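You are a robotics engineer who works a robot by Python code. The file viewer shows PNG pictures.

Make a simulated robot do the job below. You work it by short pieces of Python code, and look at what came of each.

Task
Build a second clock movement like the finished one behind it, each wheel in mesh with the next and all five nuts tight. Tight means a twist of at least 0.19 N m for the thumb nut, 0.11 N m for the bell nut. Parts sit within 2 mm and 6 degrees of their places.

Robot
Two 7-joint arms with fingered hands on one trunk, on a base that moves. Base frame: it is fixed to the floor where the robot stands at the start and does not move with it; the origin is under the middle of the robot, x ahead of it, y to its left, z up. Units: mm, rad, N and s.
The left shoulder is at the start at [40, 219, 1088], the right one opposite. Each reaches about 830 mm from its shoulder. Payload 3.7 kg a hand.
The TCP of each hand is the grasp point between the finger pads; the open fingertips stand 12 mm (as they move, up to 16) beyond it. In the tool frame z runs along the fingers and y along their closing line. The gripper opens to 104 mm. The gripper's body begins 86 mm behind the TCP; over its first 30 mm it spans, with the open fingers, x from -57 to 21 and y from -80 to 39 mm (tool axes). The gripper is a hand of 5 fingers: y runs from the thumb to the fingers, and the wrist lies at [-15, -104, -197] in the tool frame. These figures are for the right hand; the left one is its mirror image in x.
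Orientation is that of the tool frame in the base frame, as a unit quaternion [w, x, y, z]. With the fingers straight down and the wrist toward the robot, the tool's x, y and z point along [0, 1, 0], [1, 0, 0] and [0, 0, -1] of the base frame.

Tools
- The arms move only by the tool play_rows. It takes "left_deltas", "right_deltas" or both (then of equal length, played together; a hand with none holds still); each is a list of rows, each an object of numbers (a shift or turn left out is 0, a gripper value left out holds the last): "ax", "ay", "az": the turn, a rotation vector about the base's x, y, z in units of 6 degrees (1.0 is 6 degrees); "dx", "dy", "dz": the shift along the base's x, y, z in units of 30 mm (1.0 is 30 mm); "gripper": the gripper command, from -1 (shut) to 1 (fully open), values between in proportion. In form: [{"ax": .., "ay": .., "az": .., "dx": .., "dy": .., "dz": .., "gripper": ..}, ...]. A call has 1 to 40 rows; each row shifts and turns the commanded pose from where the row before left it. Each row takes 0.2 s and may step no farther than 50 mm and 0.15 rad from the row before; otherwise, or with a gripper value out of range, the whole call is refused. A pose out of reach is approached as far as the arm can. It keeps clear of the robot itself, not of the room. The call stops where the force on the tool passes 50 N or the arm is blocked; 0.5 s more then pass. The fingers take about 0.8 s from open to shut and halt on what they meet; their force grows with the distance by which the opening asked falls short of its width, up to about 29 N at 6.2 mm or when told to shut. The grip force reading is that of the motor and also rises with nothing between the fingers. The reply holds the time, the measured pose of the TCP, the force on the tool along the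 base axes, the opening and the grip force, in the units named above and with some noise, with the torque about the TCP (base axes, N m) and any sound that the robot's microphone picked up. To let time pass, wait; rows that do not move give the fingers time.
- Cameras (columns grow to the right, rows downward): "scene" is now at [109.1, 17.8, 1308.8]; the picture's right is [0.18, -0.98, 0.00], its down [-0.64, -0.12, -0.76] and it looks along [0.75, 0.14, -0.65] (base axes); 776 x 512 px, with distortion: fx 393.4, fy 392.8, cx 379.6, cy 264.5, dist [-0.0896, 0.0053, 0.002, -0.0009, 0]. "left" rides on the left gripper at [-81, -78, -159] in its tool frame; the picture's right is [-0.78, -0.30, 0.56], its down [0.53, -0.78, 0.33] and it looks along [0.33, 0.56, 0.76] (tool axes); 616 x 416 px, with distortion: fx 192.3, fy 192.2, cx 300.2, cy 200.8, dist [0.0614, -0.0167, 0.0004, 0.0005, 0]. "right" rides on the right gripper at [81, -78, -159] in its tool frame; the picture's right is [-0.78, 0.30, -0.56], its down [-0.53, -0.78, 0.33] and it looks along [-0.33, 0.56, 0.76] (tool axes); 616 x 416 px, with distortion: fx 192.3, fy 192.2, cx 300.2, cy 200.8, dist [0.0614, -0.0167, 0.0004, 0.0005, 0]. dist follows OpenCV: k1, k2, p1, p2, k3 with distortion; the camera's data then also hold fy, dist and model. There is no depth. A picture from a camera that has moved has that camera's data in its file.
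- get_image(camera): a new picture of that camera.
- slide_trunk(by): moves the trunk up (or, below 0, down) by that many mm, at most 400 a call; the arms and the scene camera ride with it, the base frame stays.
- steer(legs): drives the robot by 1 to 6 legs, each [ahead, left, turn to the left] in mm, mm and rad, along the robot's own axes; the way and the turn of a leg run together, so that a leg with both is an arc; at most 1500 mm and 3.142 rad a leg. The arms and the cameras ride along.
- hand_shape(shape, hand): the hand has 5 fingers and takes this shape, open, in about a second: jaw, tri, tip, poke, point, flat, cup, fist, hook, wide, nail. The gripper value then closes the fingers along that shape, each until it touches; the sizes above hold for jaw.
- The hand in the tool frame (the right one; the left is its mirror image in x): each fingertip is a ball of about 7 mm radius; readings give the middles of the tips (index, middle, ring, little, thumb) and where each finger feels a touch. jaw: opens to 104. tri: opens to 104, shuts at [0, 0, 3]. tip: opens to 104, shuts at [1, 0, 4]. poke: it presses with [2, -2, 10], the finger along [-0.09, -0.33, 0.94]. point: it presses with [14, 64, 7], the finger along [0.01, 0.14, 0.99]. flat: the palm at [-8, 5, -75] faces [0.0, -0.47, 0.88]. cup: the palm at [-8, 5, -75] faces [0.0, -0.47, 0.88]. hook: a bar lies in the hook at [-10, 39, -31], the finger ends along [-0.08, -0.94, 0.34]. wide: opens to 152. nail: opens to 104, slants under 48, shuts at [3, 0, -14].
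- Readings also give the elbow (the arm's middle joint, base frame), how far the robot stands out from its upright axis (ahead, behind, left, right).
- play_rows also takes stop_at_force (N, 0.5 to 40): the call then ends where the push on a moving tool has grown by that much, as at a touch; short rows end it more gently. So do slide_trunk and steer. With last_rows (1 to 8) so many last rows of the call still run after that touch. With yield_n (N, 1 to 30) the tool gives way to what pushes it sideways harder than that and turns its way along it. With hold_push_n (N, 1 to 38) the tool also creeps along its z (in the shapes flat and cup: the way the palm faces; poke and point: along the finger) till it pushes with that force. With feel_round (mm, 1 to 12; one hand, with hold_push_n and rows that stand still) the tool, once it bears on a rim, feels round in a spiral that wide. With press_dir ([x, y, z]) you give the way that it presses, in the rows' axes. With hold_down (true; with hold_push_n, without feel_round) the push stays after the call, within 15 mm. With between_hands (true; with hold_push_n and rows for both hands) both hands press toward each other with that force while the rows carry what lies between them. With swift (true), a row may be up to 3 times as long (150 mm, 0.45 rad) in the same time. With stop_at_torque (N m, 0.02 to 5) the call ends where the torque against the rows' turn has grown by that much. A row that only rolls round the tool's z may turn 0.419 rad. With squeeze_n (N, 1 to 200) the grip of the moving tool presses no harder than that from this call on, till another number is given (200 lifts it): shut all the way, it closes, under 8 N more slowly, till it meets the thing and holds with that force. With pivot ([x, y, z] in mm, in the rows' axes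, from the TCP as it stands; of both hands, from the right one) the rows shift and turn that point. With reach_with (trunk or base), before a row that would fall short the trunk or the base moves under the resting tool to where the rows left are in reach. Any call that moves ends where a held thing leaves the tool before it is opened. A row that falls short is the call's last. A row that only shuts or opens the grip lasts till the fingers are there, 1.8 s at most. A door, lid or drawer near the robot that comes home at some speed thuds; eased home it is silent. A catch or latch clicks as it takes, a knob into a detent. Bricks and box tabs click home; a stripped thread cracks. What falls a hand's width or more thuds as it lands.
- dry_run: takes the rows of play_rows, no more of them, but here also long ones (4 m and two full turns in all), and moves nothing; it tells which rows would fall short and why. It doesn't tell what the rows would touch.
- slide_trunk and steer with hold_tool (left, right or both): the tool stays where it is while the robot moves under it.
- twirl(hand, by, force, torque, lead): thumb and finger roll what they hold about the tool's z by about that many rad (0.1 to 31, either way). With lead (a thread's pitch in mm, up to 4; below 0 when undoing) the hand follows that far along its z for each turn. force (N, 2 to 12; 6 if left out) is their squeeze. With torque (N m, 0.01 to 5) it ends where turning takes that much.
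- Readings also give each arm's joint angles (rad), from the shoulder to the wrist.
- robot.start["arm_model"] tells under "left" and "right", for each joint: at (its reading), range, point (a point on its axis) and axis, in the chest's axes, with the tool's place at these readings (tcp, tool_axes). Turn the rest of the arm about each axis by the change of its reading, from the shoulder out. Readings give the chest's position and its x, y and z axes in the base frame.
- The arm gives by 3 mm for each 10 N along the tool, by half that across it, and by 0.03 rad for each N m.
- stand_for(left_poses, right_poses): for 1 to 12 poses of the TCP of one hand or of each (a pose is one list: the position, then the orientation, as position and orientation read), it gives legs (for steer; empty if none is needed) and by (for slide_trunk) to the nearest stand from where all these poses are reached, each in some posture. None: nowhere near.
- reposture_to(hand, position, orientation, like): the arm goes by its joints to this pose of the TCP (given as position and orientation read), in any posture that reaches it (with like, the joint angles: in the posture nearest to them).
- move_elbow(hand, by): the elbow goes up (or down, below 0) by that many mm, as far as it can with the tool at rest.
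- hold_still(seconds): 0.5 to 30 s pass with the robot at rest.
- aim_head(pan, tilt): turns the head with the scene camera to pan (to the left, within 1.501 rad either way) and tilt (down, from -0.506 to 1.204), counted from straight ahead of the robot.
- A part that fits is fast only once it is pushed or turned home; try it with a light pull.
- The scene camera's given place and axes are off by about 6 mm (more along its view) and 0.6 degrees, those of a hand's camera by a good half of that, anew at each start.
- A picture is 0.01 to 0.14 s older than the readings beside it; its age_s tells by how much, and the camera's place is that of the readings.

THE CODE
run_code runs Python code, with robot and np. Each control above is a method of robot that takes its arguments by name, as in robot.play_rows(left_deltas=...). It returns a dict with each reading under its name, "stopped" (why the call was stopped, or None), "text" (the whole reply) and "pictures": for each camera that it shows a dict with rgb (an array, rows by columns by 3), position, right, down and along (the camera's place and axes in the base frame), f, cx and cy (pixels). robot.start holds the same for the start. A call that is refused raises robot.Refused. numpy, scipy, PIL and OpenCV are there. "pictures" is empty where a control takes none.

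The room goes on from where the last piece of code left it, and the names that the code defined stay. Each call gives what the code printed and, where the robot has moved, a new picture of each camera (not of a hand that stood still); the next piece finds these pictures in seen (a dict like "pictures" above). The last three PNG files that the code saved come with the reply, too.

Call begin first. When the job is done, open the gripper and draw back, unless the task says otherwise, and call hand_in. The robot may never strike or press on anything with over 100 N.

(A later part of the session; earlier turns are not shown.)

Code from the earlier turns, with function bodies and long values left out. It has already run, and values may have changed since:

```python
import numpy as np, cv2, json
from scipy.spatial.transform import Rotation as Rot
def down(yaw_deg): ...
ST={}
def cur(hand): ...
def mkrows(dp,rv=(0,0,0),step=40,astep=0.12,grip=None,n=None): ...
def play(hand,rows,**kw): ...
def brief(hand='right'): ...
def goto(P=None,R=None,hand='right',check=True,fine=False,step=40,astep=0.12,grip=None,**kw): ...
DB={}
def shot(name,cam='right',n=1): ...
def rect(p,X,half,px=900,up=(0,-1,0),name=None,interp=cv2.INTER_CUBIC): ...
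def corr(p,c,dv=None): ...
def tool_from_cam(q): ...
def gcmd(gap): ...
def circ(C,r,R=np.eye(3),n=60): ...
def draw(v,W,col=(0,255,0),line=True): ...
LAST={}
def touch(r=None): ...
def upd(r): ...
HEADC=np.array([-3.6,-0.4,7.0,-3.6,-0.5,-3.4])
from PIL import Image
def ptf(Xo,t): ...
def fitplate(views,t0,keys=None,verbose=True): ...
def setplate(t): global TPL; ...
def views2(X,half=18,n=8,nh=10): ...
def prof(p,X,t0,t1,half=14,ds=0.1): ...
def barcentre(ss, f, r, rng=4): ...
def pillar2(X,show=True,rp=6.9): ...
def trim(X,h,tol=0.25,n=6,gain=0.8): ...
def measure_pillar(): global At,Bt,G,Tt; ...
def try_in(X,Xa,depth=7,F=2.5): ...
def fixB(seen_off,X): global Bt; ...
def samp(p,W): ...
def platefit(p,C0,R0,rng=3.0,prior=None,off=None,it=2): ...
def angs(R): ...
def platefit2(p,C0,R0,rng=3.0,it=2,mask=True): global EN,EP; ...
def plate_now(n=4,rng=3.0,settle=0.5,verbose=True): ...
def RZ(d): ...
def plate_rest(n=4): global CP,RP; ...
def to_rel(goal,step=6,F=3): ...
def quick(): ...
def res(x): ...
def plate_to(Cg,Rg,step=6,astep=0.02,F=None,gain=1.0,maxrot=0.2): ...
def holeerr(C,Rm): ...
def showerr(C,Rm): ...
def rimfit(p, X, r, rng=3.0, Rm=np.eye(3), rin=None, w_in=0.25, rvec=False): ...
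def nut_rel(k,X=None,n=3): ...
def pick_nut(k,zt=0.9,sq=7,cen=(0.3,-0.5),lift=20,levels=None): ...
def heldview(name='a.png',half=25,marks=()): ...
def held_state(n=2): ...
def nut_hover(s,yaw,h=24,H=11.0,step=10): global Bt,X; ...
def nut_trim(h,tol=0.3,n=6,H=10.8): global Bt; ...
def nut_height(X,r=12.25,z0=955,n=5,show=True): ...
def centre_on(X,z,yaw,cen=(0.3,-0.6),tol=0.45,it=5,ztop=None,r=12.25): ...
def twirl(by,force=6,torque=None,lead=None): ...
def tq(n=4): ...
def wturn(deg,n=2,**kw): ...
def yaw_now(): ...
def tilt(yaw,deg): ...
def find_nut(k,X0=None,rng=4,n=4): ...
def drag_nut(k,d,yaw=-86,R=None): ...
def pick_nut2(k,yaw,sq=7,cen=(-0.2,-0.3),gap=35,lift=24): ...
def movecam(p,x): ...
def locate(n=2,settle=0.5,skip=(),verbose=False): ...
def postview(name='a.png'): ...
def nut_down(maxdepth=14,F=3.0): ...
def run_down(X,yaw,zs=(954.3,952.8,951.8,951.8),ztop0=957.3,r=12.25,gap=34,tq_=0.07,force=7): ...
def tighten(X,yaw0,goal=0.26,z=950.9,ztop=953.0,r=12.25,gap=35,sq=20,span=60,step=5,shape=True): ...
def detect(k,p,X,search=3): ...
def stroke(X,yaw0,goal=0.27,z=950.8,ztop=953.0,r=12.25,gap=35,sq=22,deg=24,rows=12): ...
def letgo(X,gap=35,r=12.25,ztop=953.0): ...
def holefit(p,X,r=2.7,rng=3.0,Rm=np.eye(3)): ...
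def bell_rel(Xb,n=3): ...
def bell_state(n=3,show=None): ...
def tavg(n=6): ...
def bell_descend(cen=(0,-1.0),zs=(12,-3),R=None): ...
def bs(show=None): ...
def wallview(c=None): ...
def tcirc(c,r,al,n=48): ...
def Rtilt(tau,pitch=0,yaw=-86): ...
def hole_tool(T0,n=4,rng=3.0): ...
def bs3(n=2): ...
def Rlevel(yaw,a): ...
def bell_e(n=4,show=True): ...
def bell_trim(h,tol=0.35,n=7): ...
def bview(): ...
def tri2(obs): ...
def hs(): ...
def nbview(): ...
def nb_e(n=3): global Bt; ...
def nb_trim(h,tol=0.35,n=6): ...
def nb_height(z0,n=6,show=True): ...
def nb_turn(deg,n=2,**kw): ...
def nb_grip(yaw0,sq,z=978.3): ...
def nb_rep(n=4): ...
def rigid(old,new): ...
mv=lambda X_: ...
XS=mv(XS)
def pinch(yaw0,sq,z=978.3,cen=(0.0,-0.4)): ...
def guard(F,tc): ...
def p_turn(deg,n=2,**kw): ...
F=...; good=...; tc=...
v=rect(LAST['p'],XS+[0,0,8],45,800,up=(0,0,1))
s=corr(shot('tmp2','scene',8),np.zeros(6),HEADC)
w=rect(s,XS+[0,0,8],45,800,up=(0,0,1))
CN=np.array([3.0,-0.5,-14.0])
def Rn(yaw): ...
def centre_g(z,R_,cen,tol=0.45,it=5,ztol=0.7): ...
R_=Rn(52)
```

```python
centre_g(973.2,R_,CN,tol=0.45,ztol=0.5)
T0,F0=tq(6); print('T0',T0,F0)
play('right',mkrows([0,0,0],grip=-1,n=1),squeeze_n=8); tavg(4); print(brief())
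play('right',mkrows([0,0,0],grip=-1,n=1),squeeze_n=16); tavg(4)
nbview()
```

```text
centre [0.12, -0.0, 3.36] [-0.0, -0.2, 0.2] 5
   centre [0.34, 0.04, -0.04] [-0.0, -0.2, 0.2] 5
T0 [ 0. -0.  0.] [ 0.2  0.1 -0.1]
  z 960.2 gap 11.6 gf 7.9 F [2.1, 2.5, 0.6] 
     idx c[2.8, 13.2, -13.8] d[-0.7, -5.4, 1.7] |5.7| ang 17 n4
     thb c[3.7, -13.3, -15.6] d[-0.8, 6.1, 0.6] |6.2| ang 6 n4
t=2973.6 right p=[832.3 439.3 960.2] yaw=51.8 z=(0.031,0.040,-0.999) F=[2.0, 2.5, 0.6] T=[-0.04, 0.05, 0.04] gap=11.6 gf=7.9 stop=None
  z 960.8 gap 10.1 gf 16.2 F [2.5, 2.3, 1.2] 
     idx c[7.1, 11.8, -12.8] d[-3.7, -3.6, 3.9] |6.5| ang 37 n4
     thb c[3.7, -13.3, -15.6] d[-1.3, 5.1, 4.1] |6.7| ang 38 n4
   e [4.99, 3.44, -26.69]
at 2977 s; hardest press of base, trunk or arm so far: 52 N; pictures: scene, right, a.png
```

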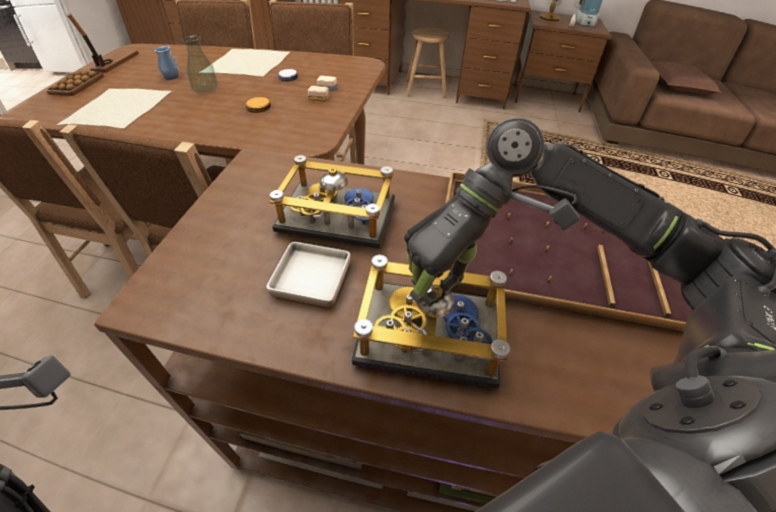

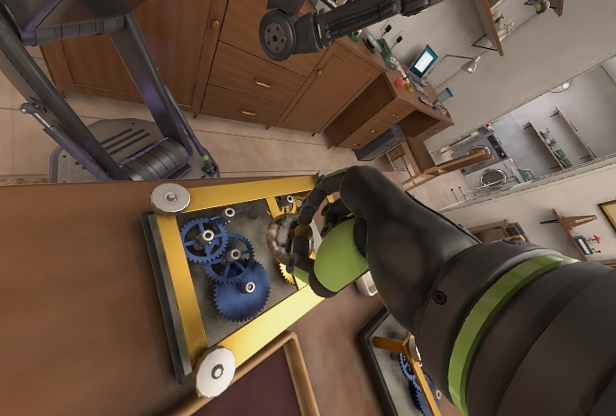

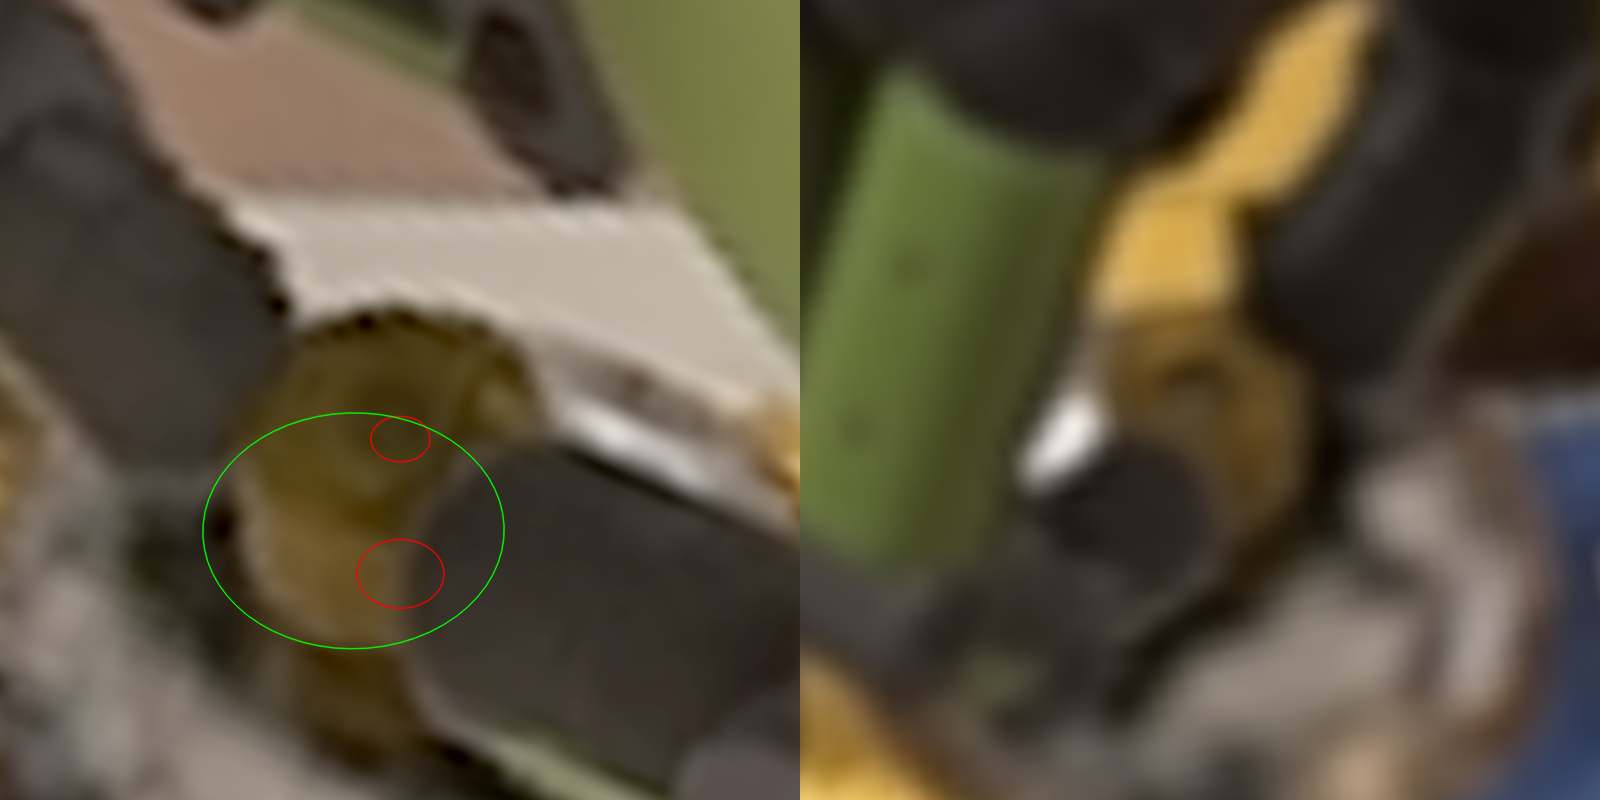

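```python
play('right',mkrows([0,0,0],grip=gcmd(26),n=4)); upd(robot.hold_still(seconds=0.5)); print(touch())
play('right',mkrows([0,0,48],step=8),stop_at_force=4); print(brief())
upd(robot.hand_shape(shape='tip',hand='right'))
play('right',mkrows([0,0,0],grip=gcmd(22),n=4))
CT=np.array([0.3,0.0,3.4])
def Rt(yaw): return down(yaw)@Rot.from_euler('x',-5.0,degrees=True).as_matrix()
R_=Rt(52)
assert goto(np.r_[XS[:2],1000]-R_@CT,R_,step=6,astep=0.05)
centre_g(990,R_,CT,tol=0.7,it=3); centre_g(976,R_,CT,tol=0.5)
play('right',mkrows([0,0,-8],n=11),stop_at_force=2.0); print(brief(),touch())
locate(n=3); zt=(LAST['P']+LAST['R']@CT)[2]; print('ball centres z at touch',zt)
```

```text
None
t=2981.3 right p=[ 831.9  437.3 1007.7] yaw=51.8 z=(0.031,0.042,-0.999) F=[0.6, -0.3, 0.1] T=[0.01, -0.02, 0.01] gap=26.3 gf=0.0 stop=None
   centre [124.06, 23.83, -171.36] [0.0, 0.1, -0.3] 6
t=2987.7 right p=[843.9 443.4 984.7] yaw=52.4 z=(0.055,0.068,-0.996) F=[0.4, -1.4, 0.1] T=[-0.03, -0.01, 0.0] gap=22.9 gf=0.1 stop=stopped in row 7 (right hand): the force on the tool changed by as much as was asked; the commanded pose now lies on the row's line, as far along as the tool got [None, None, None, None, [2.6, -17.3, 7.7]]
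   centre [110.93, 20.77, -153.01] [0.0, 0.0, -0.3] 6
t=2989.2 right p=[846.3 442.9 983.9] yaw=52.4 z=(0.053,0.062,-0.997) F=[1.2, -3.3, 2.5] T=[-0.05, 0.04, 0.05] gap=20.0 gf=0.1 stop=stopped in row 2 (right hand): the force on the tool changed by as much as was asked; the commanded pose now lies on the row's line, as far along as the tool got [None, None, None, None, [4.0, -17.7, 8.0]]
   centre [110.32, 20.65, -152.08] [0.3, -0.0, -0.4] 6
t=2990.9 right p=[849.1 442.9 976.9] yaw=52.5 z=(0.051,0.063,-0.997) F=[0.6, -3.4, -0.6] T=[-0.06, 0.0, 0.03] gap=24.0 gf=0.0 stop=stopped in row 4 (right hand): the force on the tool changed by as much as was asked; the commanded pose now lies on the row's line, as far along as the tool got [None, None, None, None, [5.5, -17.8, 2.3]]
   centre [105.42, 20.25, -159.42] [0.4, -0.0, -0.4] 6
t=2992.4 right p=[848.9 442.7 977.2] yaw=52.5 z=(0.052,0.060,-0.997) F=[1.4, -3.5, 0.5] T=[-0.02, -0.01, 0.1] gap=21.9 gf=0.1 stop=stopped in row 2 (right hand): the force on the tool changed by as much as was asked; the commanded pose now lies on the row's line, as far along as the tool got [None, None, None, None, [6.1, -17.0, 3.3]]
   centre [105.39, 20.5, -159.02] [0.0, 0.1, -0.1] 6
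t=2993.8 right p=[849.3 443.1 977.1] yaw=52.3 z=(0.052,0.065,-0.997) F=[0.9, -4.2, 1.1] T=[-0.03, 0.01, 0.07] gap=22.4 gf=0.0 stop=stopped in row 2 (right hand): the force on the tool changed by as much as was asked; the commanded pose now lies on the row's line, as far along as the tool got [None, None, None, None, [3.8, -18.1, 5.2]]
   centre [104.74, 20.12, -159.36] [0.2, -0.1, -0.2] 6
t=2995.2 right p=[851.  443.1 977.5] yaw=52.3 z=(0.054,0.064,-0.997) F=[0.9, -3.6, 0.9] T=[-0.02, 0.02, 0.05] gap=22.5 gf=0.1 stop=stopped in row 2 (right hand): the force on the tool changed by as much as was asked; the commanded pose now lies on the row's line, as far along as the tool got [None, None, None, None, [6.3, -17.7, 5.4]]
   centre [104.61, 20.01, -159.32] [0.2, -0.1, -0.2] 6
t=2996.7 right p=[851.  443.1 977.3] yaw=52.4 z=(0.053,0.062,-0.997) F=[0.8, -2.1, 1.7] T=[-0.02, 0.01, 0.07] gap=22.7 gf=0.0 stop=stopped in row 2 (right hand): the force on the tool changed by as much as was asked; the commanded pose now lies on the row's line, as far along as the tool got [None, None, None, None, [4.5, -17.7, 6.1]]
   centre [104.45, 19.98, -159.37] [0.3, -0.1, -0.3] 6
t=2998.1 right p=[850.7 443.4 977.2] yaw=52.4 z=(0.050,0.061,-0.997) F=[1.3, -3.5, 1.5] T=[-0.04, 0.02, 0.08] gap=23.1 gf=0.1 stop=stopped in row 2 (right hand): the force on the tool changed by as much as was asked; the commanded pose now lies on the row's line, as far along as the tool got [None, None, None, None, [4.6, -18.2, 5.0]]
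t=2999.3 right p=[850.2 443.9 977.1] yaw=52.6 z=(0.056,0.072,-0.996) F=[2.3, -2.6, -0.2] T=[-0.01, -0.01, 0.06] gap=22.8 gf=0.1 stop=stopped in row 4 (right hand): the force on the tool changed by as much as was asked; the commanded pose now lies on the row's line, as far along as the tool got [None, None, None, None, [6.0, -18.7, 3.0]]
ball centres z at touch 1134.882910839591
at 3000 s; hardest press of base, trunk or arm so far: 52 N; pictures: scene, right
```

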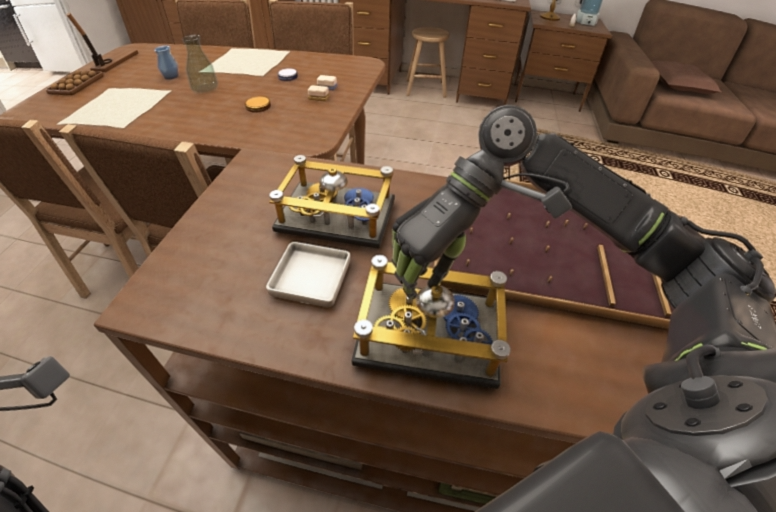

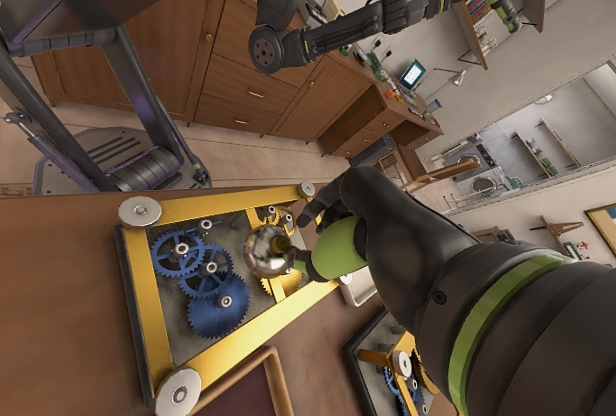

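```python
play('right',mkrows([0.5,-1.5,35],step=7),stop_at_force=4); print(brief(),touch())
users=[]
for n_,f_ in list(globals().items()):
    if callable(f_) and hasattr(f_,'__code__'):
        names=set(f_.__code__.co_names)
        for c_ in f_.__code__.co_consts:
            if hasattr(c_,'co_names'): names|=set(c_.co_names)
        hit=names&{'CT','Rt','Rn','CN','HT','Rm','t','th','sh','old','new','keep','mv','obs','al','c0','Rp','Rg','Rb','T0','bs','hs','guard','pinch','XB','WC','Hd','TH'}
        if hit and f_.__module__==centre_g.__module__: users.append((n_,sorted(hit)))
print(users)
```

```text
t=3001.6 right p=[ 849.6  443.7 1012.7] yaw=52.2 z=(0.056,0.070,-0.996) F=[0.3, -0.2, 0.1] T=[-0.02, 0.01, 0.01] gap=22.1 gf=0.0 stop=None None
[('tool_from_cam', ['CT']), ('toolcam', ['CT']), ('fitend', ['CT']), ('bell_descend', ['XB']), ('wallview', ['WC']), ('bell_e', ['HT']), ('bell_trim', ['HT']), ('bview', ['HT']), ('mv', ['Rm', 't'])]
at 3002 s; hardest press of base, trunk or arm so far: 52 N; pictures: scene, right
```

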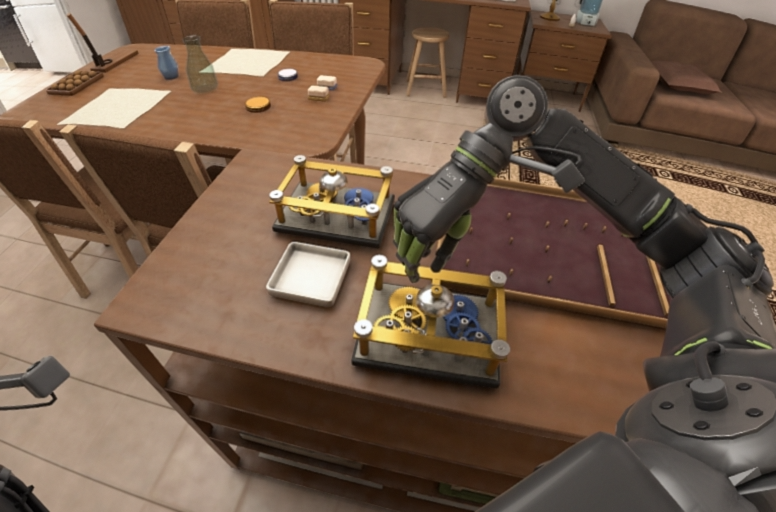

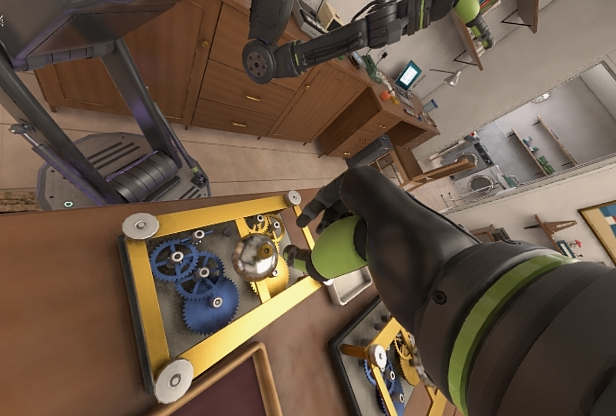

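```python
CTIP=np.array([0.3,0.0,3.4])
est=[]
for k,P_ in (('stud0',[818.8,436.5,1012.7]),('stud1',[814.7,423.5,1013.9]),('bellon',[811.9,425.2,1010.9]),('bell1',[802.6,189.7,944.2]),('bell2',[800.9,201.0,916.6])):
    _,R=tool_from_cam(DB[k]); est.append(R.T@(DB[k]['position']-np.array(P_)))
print(np.round(est,2).tolist()); CT=np.mean(est,0)
locate(n=6,verbose=True); print(list(LAST['ob']))
z=nb_height(979.3)
def centre_g(z,R_,cen,tol=0.45,it=5,ztol=0.7):
    for i in range(it):
        locate(n=3)
        assert np.linalg.norm(LAST['P']-cur('right')[0])<7 and len(LAST['ob'])>=3
        e=np.r_[XS[:2],z]-(LAST['P']+LAST['R']@cen)
        rv=Rot.from_matrix(R_@LAST['R'].T).as_rotvec()
        print('   centre',np.round(e,2).tolist(),np.round(np.degrees(rv),1).tolist(),len(LAST['ob']))
        assert np.linalg.norm(e[:2])<8
        if np.abs(e[:2]).max()<tol and abs(e[2])<ztol and np.linalg.norm(rv)<0.015: return True
        play('right',mkrows(e*(1 if np.linalg.norm(e)>3 else 0.85),rv if np.linalg.norm(rv)>0.01 else (0,0,0),step=5,astep=0.05),stop_at_force=3)
        if ST['stopped']: print(brief(),touch()); return False
    return False
```

```text
[[84.15, -83.0, -166.21], [84.16, -83.0, -166.28], [84.2, -82.96, -166.26], [84.17, -83.0, -166.23], [84.15, -82.98, -166.2]]
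loc [ 851.4  445.6 1012.2] read [ 849.5  443.6 1012.4] cam [ 850.7  445.  1013.2] n 6 rms 0.15
['a_B2', 'a_G3', 'a_B3', 'a_G4', 'a_FLY', 'r_C']
   NB top z 981.16 lateral -0.71 q 0.54 loc 6
at 3003 s; hardest press of base, trunk or arm so far: 52 N; pictures: scene, a.png
```

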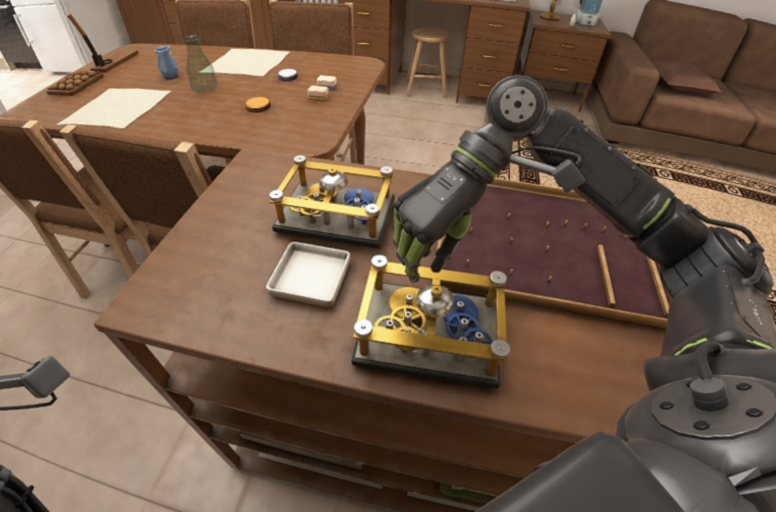

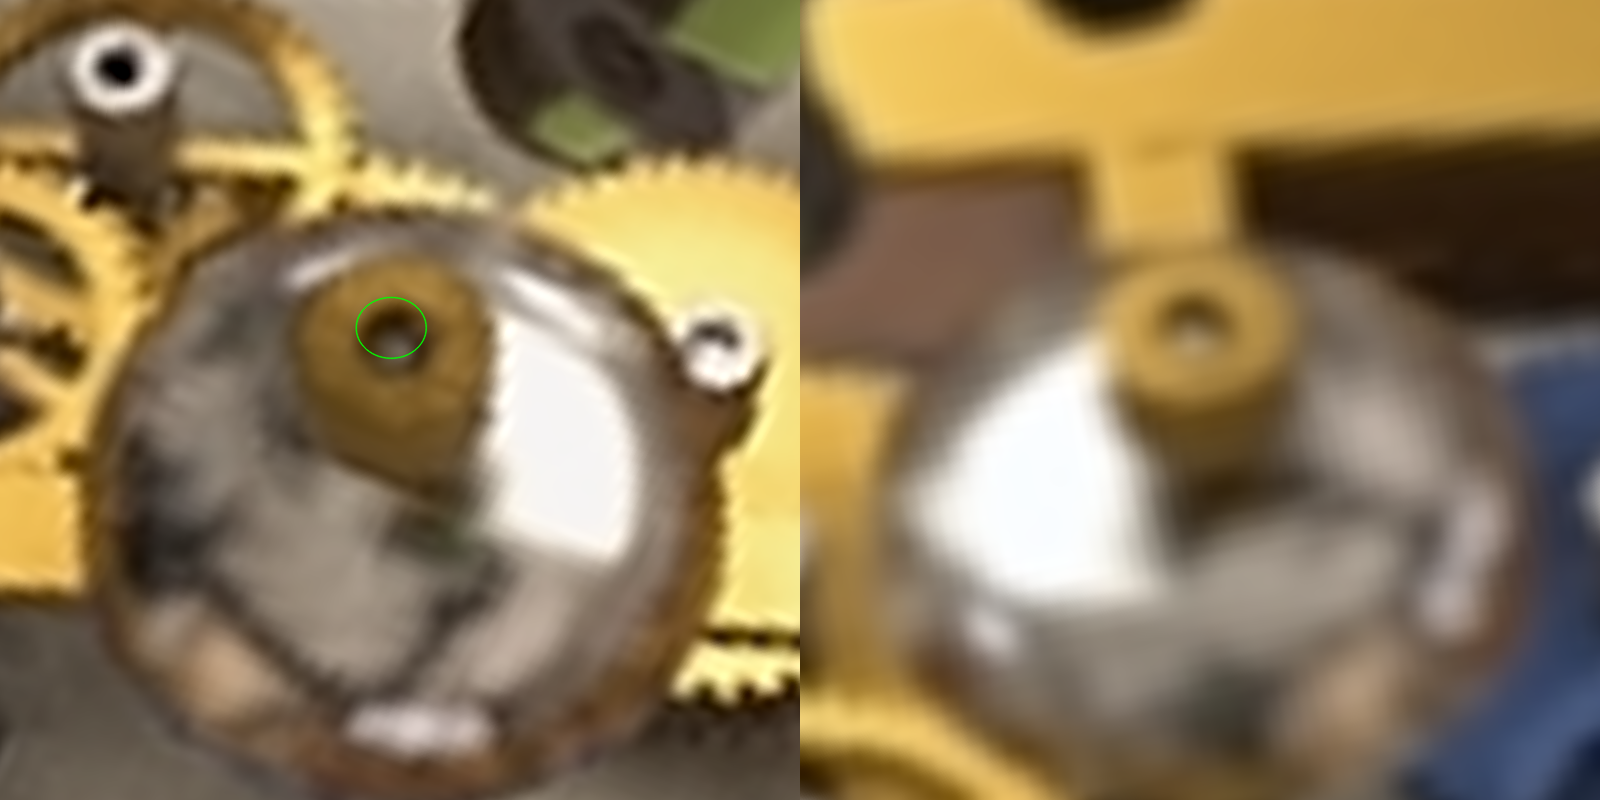

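```python
R_=Rt(52)
play('right',mkrows([0,0,0],grip=gcmd(23),n=3))
assert goto(np.r_[XS[:2],1002]-R_@CTIP,R_,step=6,astep=0.05)
centre_g(990,R_,CTIP,tol=0.7,it=3); centre_g(976.5,R_,CTIP,tol=0.5)
play('right',mkrows([0,0,-8],n=11),stop_at_force=2.0); print(brief(),touch())
locate(n=3); zt=(LAST['P']+LAST['R']@CTIP)[2]; print('ball centres z at touch',zt,[ST['right_fingertips'][j] for j in (0,4)])
```

```text
centre [-2.04, -1.56, -12.25] [-0.1, 0.1, -0.1] 6
   centre [-0.46, -0.1, -0.28] [-0.1, 0.1, -0.1] 6
   centre [-0.31, -0.13, -14.18] [-0.1, 0.1, -0.1] 7
   centre [1.18, 0.43, -0.04] [-0.1, -0.0, -0.1] 5
   centre [-0.25, -0.1, 0.82] [-0.1, 0.1, -0.1] 5
   centre [-0.42, -0.2, 0.15] [-0.0, 0.1, -0.1] 5
t=3013.5 right p=[830.4 440.1 974.3] yaw=52.2 z=(0.056,0.070,-0.996) F=[-0.2, 1.3, -1.3] T=[0.0, 0.02, 0.0] gap=23.4 gf=0.1 stop=stopped in row 11 (right hand): the force on the tool changed by as much as was asked; the commanded pose now lies on the row's line, as far along as the tool got None
ball centres z at touch 971.2843301040593 [[-0.1, 17.7, 3.6], [0.1, -20.4, 2.8]]
at 3014 s; hardest press of base, trunk or arm so far: 52 N; pictures: scene, right
```

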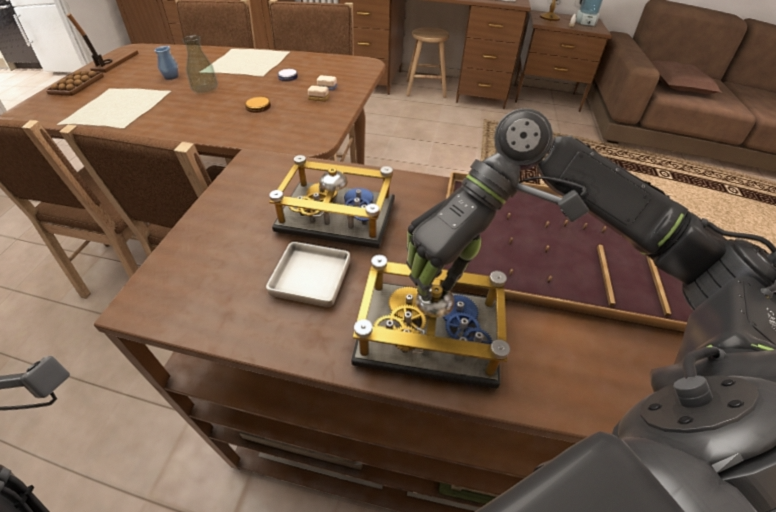

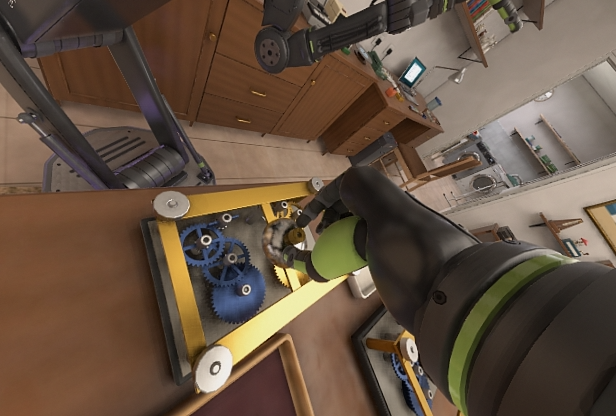

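```python
centre_g(973.3,R_,CTIP,tol=0.4,ztol=0.5)
T0,F0=tq(6); print('T0',np.round(T0,3).tolist(),F0)
play('right',mkrows([0,0,0],grip=-1,n=1),squeeze_n=10); tavg(3)
play('right',mkrows([0,0,0],grip=-1,n=1),squeeze_n=22); tavg(3)
t_,F,tc=nb_rep(2); print(guard(F,tc))
```

```text
centre [-1.11, -0.95, 1.94] [-0.1, 0.1, -0.1] 5
   centre [-0.03, 0.35, 0.95] [-0.0, 0.1, -0.1] 5
   centre [-0.6, 0.22, 0.2] [-0.1, 0.1, -0.1] 5
   centre [0.11, -0.59, 0.33] [-0.1, 0.0, -0.1] 5
   centre [0.16, -0.6, -0.82] [-0.1, 0.1, -0.2] 5
T0 [-0.012, -0.003, 0.002] [-0.2 -0.1  0.1]
  z 976.4 gap 13.8 gf 10.3 F [0.1, 0.7, -0.2] 
     idx c[-0.5, 13.9, 4.3] d[0.3, -3.5, -1.7] |3.9| ang -26 n3
     thb c[0.4, -12.3, 1.9] d[0.7, 6.3, 1.2] |6.5| ang 11 n3
  z 976.4 gap 11.5 gf 22.3 F [0.8, 0.3, 0.1] 
     idx c[1.1, 13.5, 3.7] d[0.1, -3.7, -0.6] |3.8| ang -9 n3
     thb c[-0.2, -10.6, 2.0] d[1.0, 4.8, 1.0] |5.0| ang 11 n3
yaw 52.2 Tz 0.015 [0.9, 0.1, -0.2] 11.5 21.3 [[1.8, 10.4, 2.6], [1.4, -5.8, 3.0]] [[1.1, 13.5, 3.7], [-8.2, -2.7, -59.1], [-0.2, -10.6, 2.0]] 
True
at 3028 s; hardest press of base, trunk or arm so far: 52 N; pictures: scene, right
```

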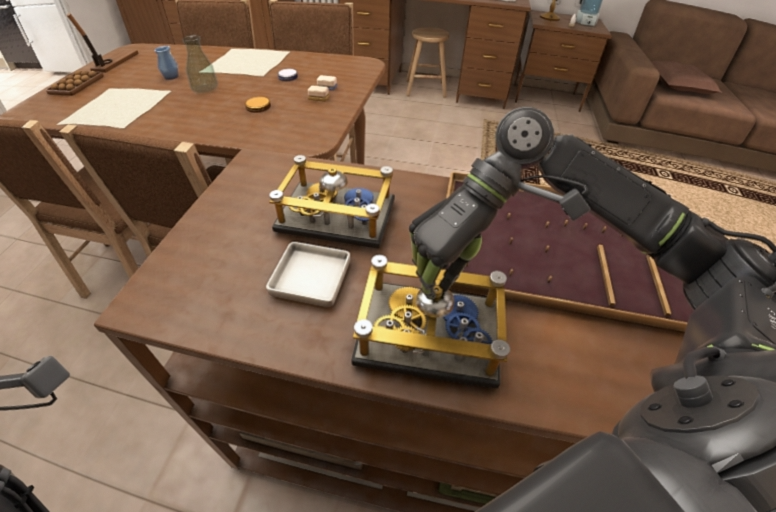

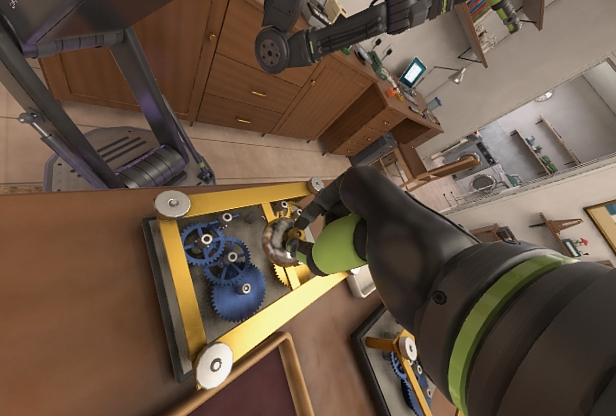

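```python
def p_turn(deg,n=2,**kw):
    piv=cur('right')[1]@np.array([0.7,1.8,3.4])
    play('right',mkrows([0,0,0],[0,0,np.radians(deg)],n=n),pivot=[float(x) for x in piv],**kw)
good=True
for i in range(7):
    p_turn(-5,n=2); te=ST['right_ft_torque'][2]
    t_,F,tc=nb_rep(3); print('     end reading',te,ST['right_position']); good=guard(F,tc) and F[2]<4
    if t_>0.145 or not good: break
print(good)
if not good: play('right',mkrows([0,0,0],grip=-1,n=1),squeeze_n=5); nb_rep(2)
```

```text
yaw 47.5 Tz 0.047 [-0.8, 4.6, 0.1] 11.4 22.3 [[1.3, 6.1, 2.1]] [[1.2, 9.4, 3.1], [-8.2, -2.7, -59.1], [9.3, 3.2, -3.5]] 
     end reading -0.09 [828.4, 444.1, 975.4]
False
yaw 47.5 Tz 0.010 [-3.7, 12.1, 1.1] 10.9 4.6 [[-0.4, 7.1, 2.3], [3.5, 0.2, 2.0]] [[0.6, 10.3, 3.6], [-8.1, -2.6, -57.6], [8.6, 2.8, -1.6]]
at 3032 s; hardest press of base, trunk or arm so far: 52 N; pictures: scene, right
```

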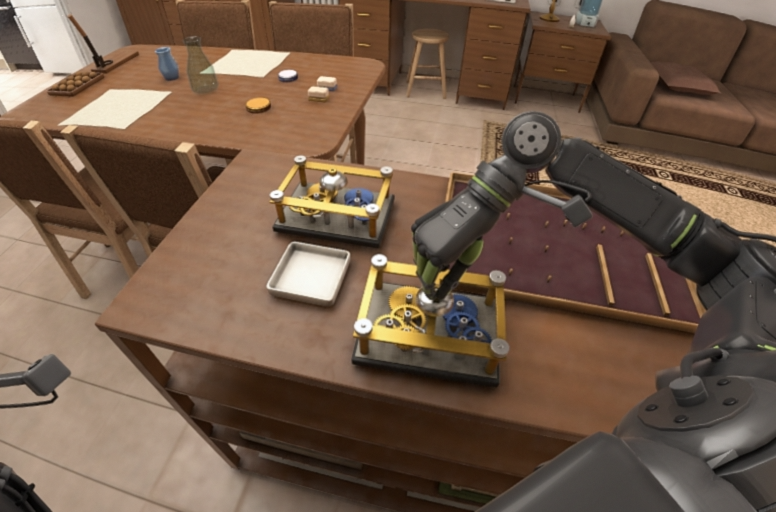

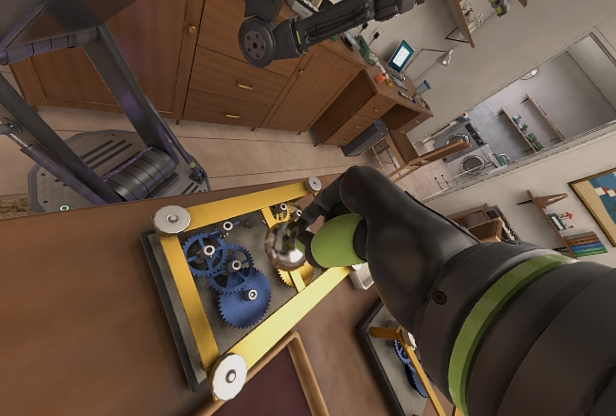

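```python
play('right',mkrows([-0.7,2.0,1.5],n=2)); print(brief(),touch())
play('right',mkrows([0,0,16],step=3)); print(brief(),touch())
if ST['right_position'][2]<990: play('right',mkrows([0,0,992-ST['right_position'][2]],step=3)); print(brief(),touch())
play('right',mkrows([0,0,16],grip=gcmd(24),step=4)); print(brief(),ST['right_fingertips'])
locate(n=6,verbose=True); z=nb_height(979.3)
```

```text
t=3033.0 right p=[826.2 442.7 978. ] yaw=47.5 z=(0.055,0.071,-0.996) F=[-2.0, 9.9, 0.7] T=[0.06, 0.01, 0.03] gap=10.8 gf=5.0 stop=None [[-2.0, 6.9, 2.5], None, None, None, [2.8, 0.2, 4.3]]
t=3034.2 right p=[829.6 439.  986.1] yaw=47.0 z=(0.060,0.066,-0.996) F=[0.9, 0.2, 0.2] T=[0.01, -0.01, -0.04] gap=8.9 gf=4.3 stop=stopped in row 5 (right hand): the held thing left the tool; the commanded pose is now the measured one None
t=3035.2 right p=[828.3 439.2 993.4] yaw=47.2 z=(0.060,0.067,-0.996) F=[0.3, -0.6, -0.8] T=[0.02, 0.01, 0.02] gap=0.0 gf=5.1 stop=None None
t=3036.4 right p=[ 829.   441.  1009.9] yaw=47.2 z=(0.060,0.067,-0.996) F=[-0.5, 0.2, 0.6] T=[0.0, 0.0, -0.02] gap=24.1 gf=0.1 stop=None [[0.6, 18.9, 3.4], [-9.2, -2.7, -47.3], [-25.7, -6.7, -56.0], [-36.1, -7.6, -62.4], [0.2, -19.8, 2.8]]
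loc [ 831.6  440.9 1009.1] read [ 829.1  441.  1009.6] cam [ 832.   440.3 1009.6] n 6 rms 0.11
   NB top z 980.94 lateral -0.17 q 0.96 loc 6
at 3037 s; hardest press of base, trunk or arm so far: 52 N; pictures: scene, right, a.png
```

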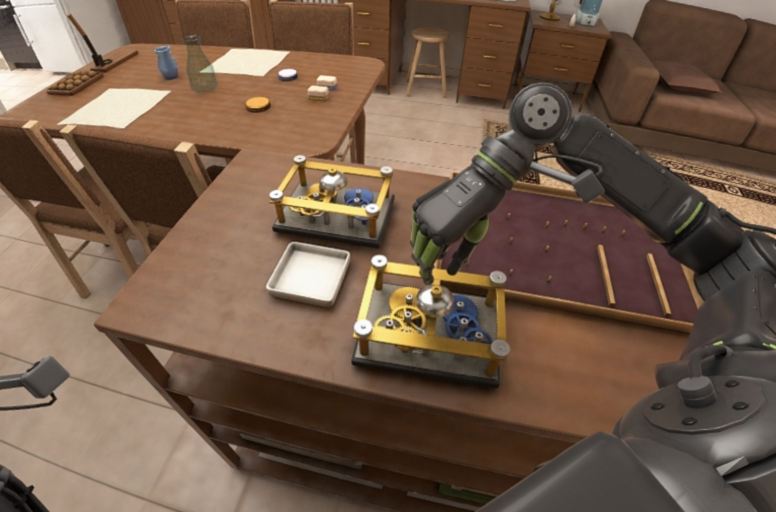

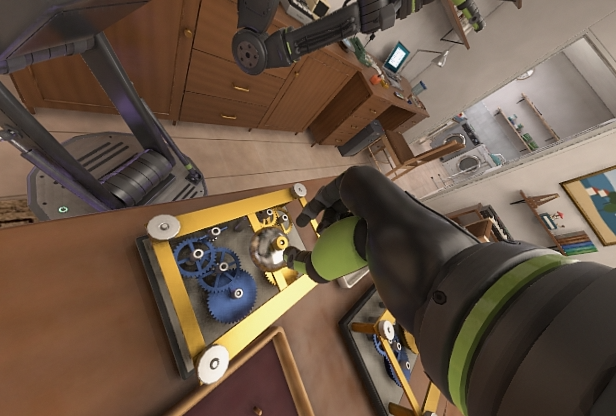

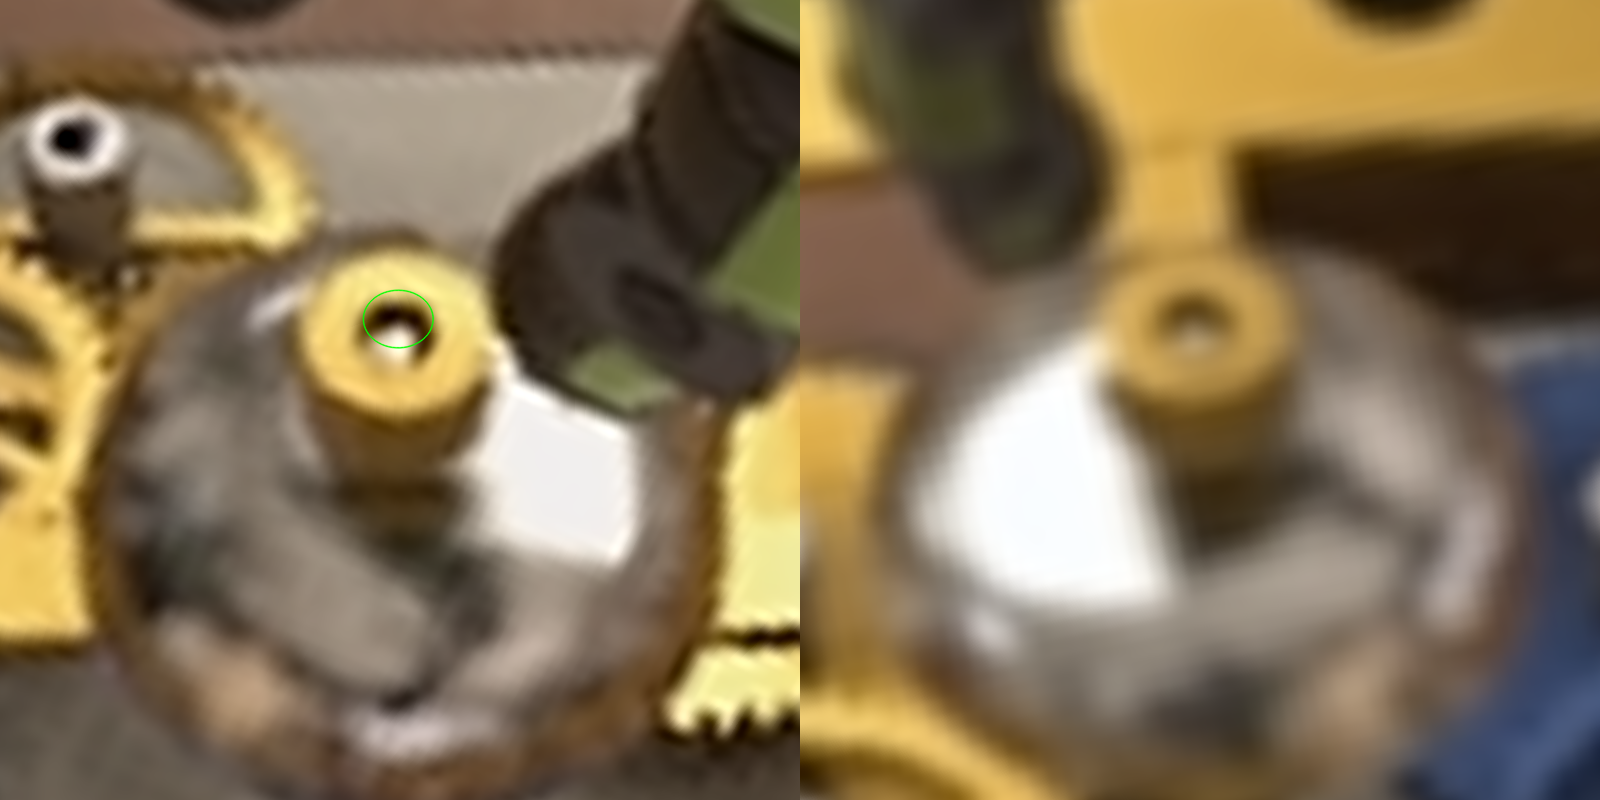

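```python
upd(robot.hand_shape(shape='tri',hand='right'))
play('right',mkrows([0,0,0],grip=gcmd(24),n=4),squeeze_n=200)
CTRI=np.array([0.2,0.3,3.4])
def Rtri(yaw): return down(yaw)@Rot.from_euler('x',-3.5,degrees=True).as_matrix()
def tri_at(yaw,z=973.6):
    R_=Rtri(yaw)
    assert goto(np.r_[XS[:2],1000]-R_@CTRI,R_,step=6,astep=0.1)
    centre_g(989,R_,CTRI,tol=0.8,it=3,ztol=1.5); return centre_g(z,R_,CTRI,tol=0.45,ztol=0.6)
print(tri_at(58))
T0,F0=tq(6); print('T0',np.round(T0,3).tolist(),F0)
for g in (9,5):
    play('right',mkrows([0,0,0],grip=gcmd(g),n=4),squeeze_n=200); print('cmd',g); tavg(3)
    if ST['right_finger_force']>14: break
```

```text
centre [-1.47, -0.14, -9.74] [0.1, 0.2, -0.3] 5
   centre [-0.45, -0.76, 0.23] [0.1, 0.2, -0.3] 5
   centre [-0.44, -0.72, -15.27] [0.1, 0.2, -0.3] 5
   centre [-0.21, -0.01, 0.46] [0.0, 0.1, -0.3] 5
True
T0 [0.01, 0.002, 0.01] [ 0.  -0.  -0.1]
cmd 9
  z 977.1 gap 11.3 gf 6.6 F [1.1, 1.3, -0.2] 
     idx c[8.4, 11.5, 4.1] d[-3.6, -3.5, -0.4] |5.1| ang -4 n3
     mid c[-9.0, 11.3, 4.3] d[4.1, -4.3, -0.6] |6.0| ang -6 n3
     thb c[0.0, -12.2, 2.0] d[-0.2, 6.5, -0.1] |6.5| ang -1 n3
cmd 5
  z 977.0 gap 9.5 gf 15.2 F [0.7, 0.9, 0.1] 
     idx c[7.8, 10.4, 4.0] d[-2.9, -2.4, -0.8] |3.8| ang -12 n3
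     mid c[-8.3, 9.9, 4.3] d[3.1, -2.7, -0.7] |4.2| ang -10 n3
     thb c[0.5, -11.0, 2.1] d[-1.0, 5.0, -0.1] |5.1| ang -1 n3
at 3055 s; hardest press of base, trunk or arm so far: 52 N; pictures: scene, right
```

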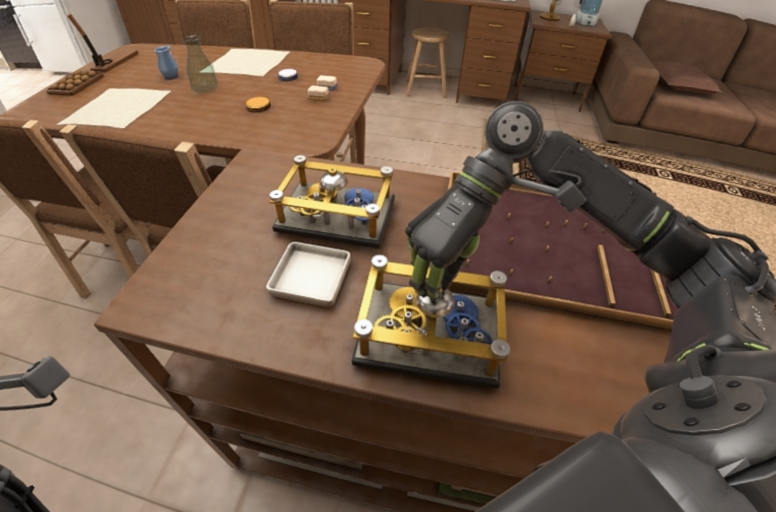

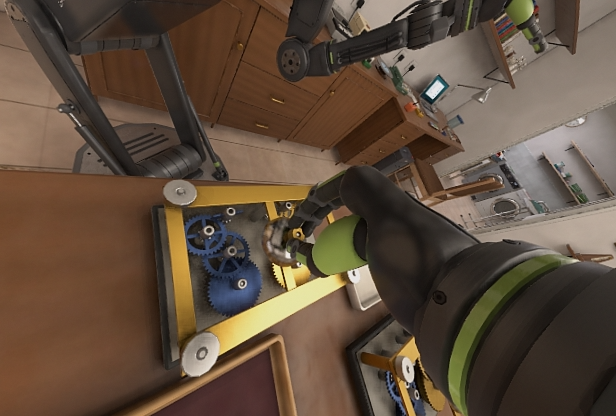

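```python
def t_turn(deg,n,**kw):
    piv=cur('right')[1]@np.array([0.0,1.6,3.4])
    play('right',mkrows([0,0,0],[0,0,np.radians(deg)],n=n),pivot=[float(x) for x in piv],**kw)
def tseries(n=5):
    Ts=[ST['right_ft_torque'][2]]; st=ST['stopped']; heard=[l for l in ST['text'].split('\n') if 'heard' in l]
    Fs=[]
    for i in range(n):
        upd(robot.hold_still(seconds=0.5)); Ts.append(ST['right_ft_torque'][2]); Fs.append(ST['right_mean force'])
    F=np.mean(Fs,0); ft=ST['right_fingertips']; tc=[t for t in (touch() or []) if t]
    print('yaw %.1f T'%yaw_now(),Ts,'mean %.3f'%np.mean(Ts),'F',np.round(F,1).tolist(),'gf',ST['right_finger_force'],[ft[j] for j in (0,1,4)],len(tc),(st or '')[:70],heard or '')
    return np.mean(Ts),F,tc
t_turn(-18,5,stop_at_torque=0.16); m,F,tc=tseries()
if len(tc)==3 and np.linalg.norm(F)<7 and m<0.13:
    t_turn(-14,4,stop_at_torque=0.09); m,F,tc=tseries()
```

```text
yaw 40.0 T [0.12, 0.06, 0.04, 0.05, 0.03, 0.07] mean 0.062 F [1.0, -0.8, 0.1] gf 20.4 [[7.9, 10.8, 4.3], [-10.0, 9.3, 2.9], [0.5, -11.2, 1.7]] 3  
yaw 26.4 T [0.11, 0.09, 0.09, 0.04, 0.08, 0.11] mean 0.087 F [1.1, 0.6, -0.0] gf 16.4 [[8.6, 10.8, 4.3], [-7.6, 10.3, 3.4], [0.6, -10.4, 2.3]] 3
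at 3063 s; hardest press of base, trunk or arm so far: 52 N; pictures: scene, right
```

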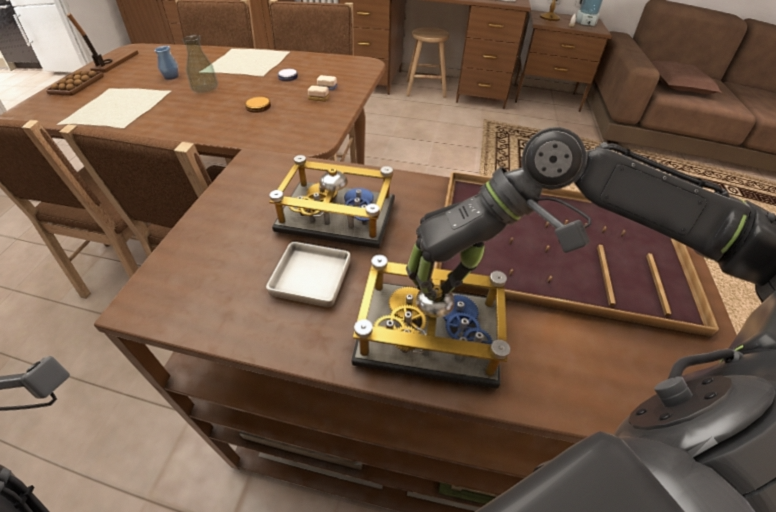

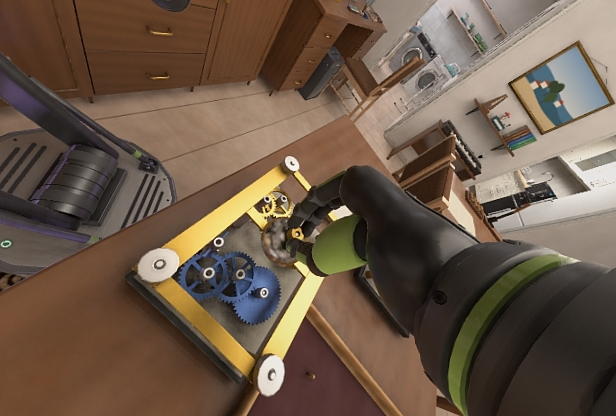

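```python
play('right',mkrows([0,0,0],grip=gcmd(1.5),n=2),squeeze_n=200); m,F,tc=tseries(2)
if len(tc)==3 and np.linalg.norm(F)<7:
    t_turn(-18,5,stop_at_torque=0.13); m,F,tc=tseries()
```

```text
yaw 26.1 T [0.0, 0.02, 0.03] mean 0.017 F [-17.1, -3.7, 0.9] gf 29.1 [[9.1, -5.0, 0.1], [-9.8, -6.8, -2.4], [1.1, -3.9, 1.1]] 1
at 3065 s; hardest press of base, trunk or arm so far: 52 N; pictures: scene, right
```

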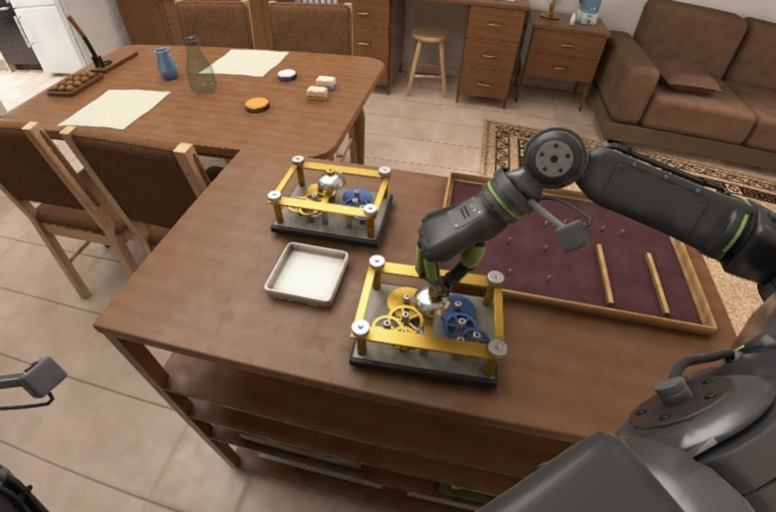

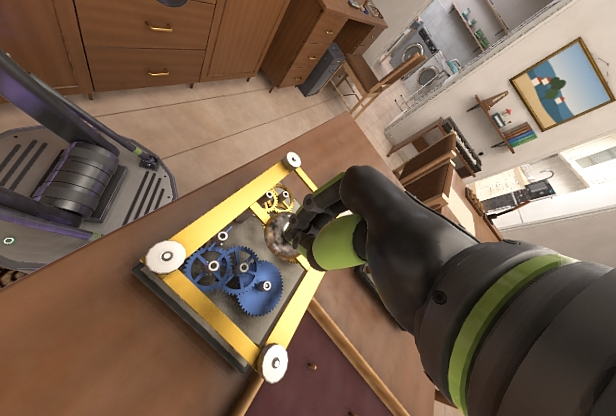

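```python
print(brief(),touch())
for i in range(3):
    upd(robot.hold_still(seconds=0.5)); F=np.array(ST['right_mean force'])
    if np.linalg.norm(F[:2])<2.5: break
    d=F[:2]/np.linalg.norm(F[:2])*min(8,np.linalg.norm(F[:2])*0.5+1.5)
    play('right',mkrows([d[0],d[1],1.0],n=2)); print(brief(),touch())
play('right',mkrows([0,0,25],step=4),stop_at_force=5); print(brief(),touch())
if ST['right_position'][2]<998: play('right',mkrows([0,0,1002-ST['right_position'][2]],step=4),stop_at_force=5); print(brief(),touch())
if ST['right_position'][2]>997:
    play('right',mkrows([0,0,8],grip=gcmd(24),n=4))
    locate(n=6,verbose=True); z=nb_height(979.3)
```

```text
t=3065.1 right p=[823.1 435.7 976.6] yaw=26.1 z=(0.044,0.017,-0.999) F=[-17.3, -5.4, 2.3] T=[-0.01, -0.01, 0.03] gap=0.0 gf=29.1 stop=None [None, None, None, None, [0.5, -1.1, 1.3]]
t=3066.7 right p=[818.7 435.7 978.4] yaw=26.0 z=(0.031,0.019,-0.999) F=[-8.6, -1.9, -1.2] T=[-0.01, 0.04, 0.05] gap=0.0 gf=29.3 stop=stopped in row 2 (right hand): the held thing left the tool; the commanded pose is now the measured one None
t=3068.8 right p=[815.9 435.3 980.9] yaw=25.9 z=(0.041,0.019,-0.999) F=[-0.2, 0.0, -0.2] T=[-0.04, 0.03, 0.03] gap=0.0 gf=5.4 stop=None None
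t=3071.4 right p=[ 814.5  435.9 1005.8] yaw=25.9 z=(0.041,0.019,-0.999) F=[0.3, 0.0, 0.8] T=[-0.01, -0.01, 0.01] gap=0.0 gf=17.8 stop=None None
loc [ 818.6  437.  1012.9] read [ 816.5  434.7 1013.6] cam [ 818.4  435.7 1013.3] n 7 rms 0.28
   NB top z 981.11 lateral -1.22 q 0.76 loc 7
at 3074 s; hardest press of base, trunk or arm so far: 52 N; pictures: scene, right, a.png
```

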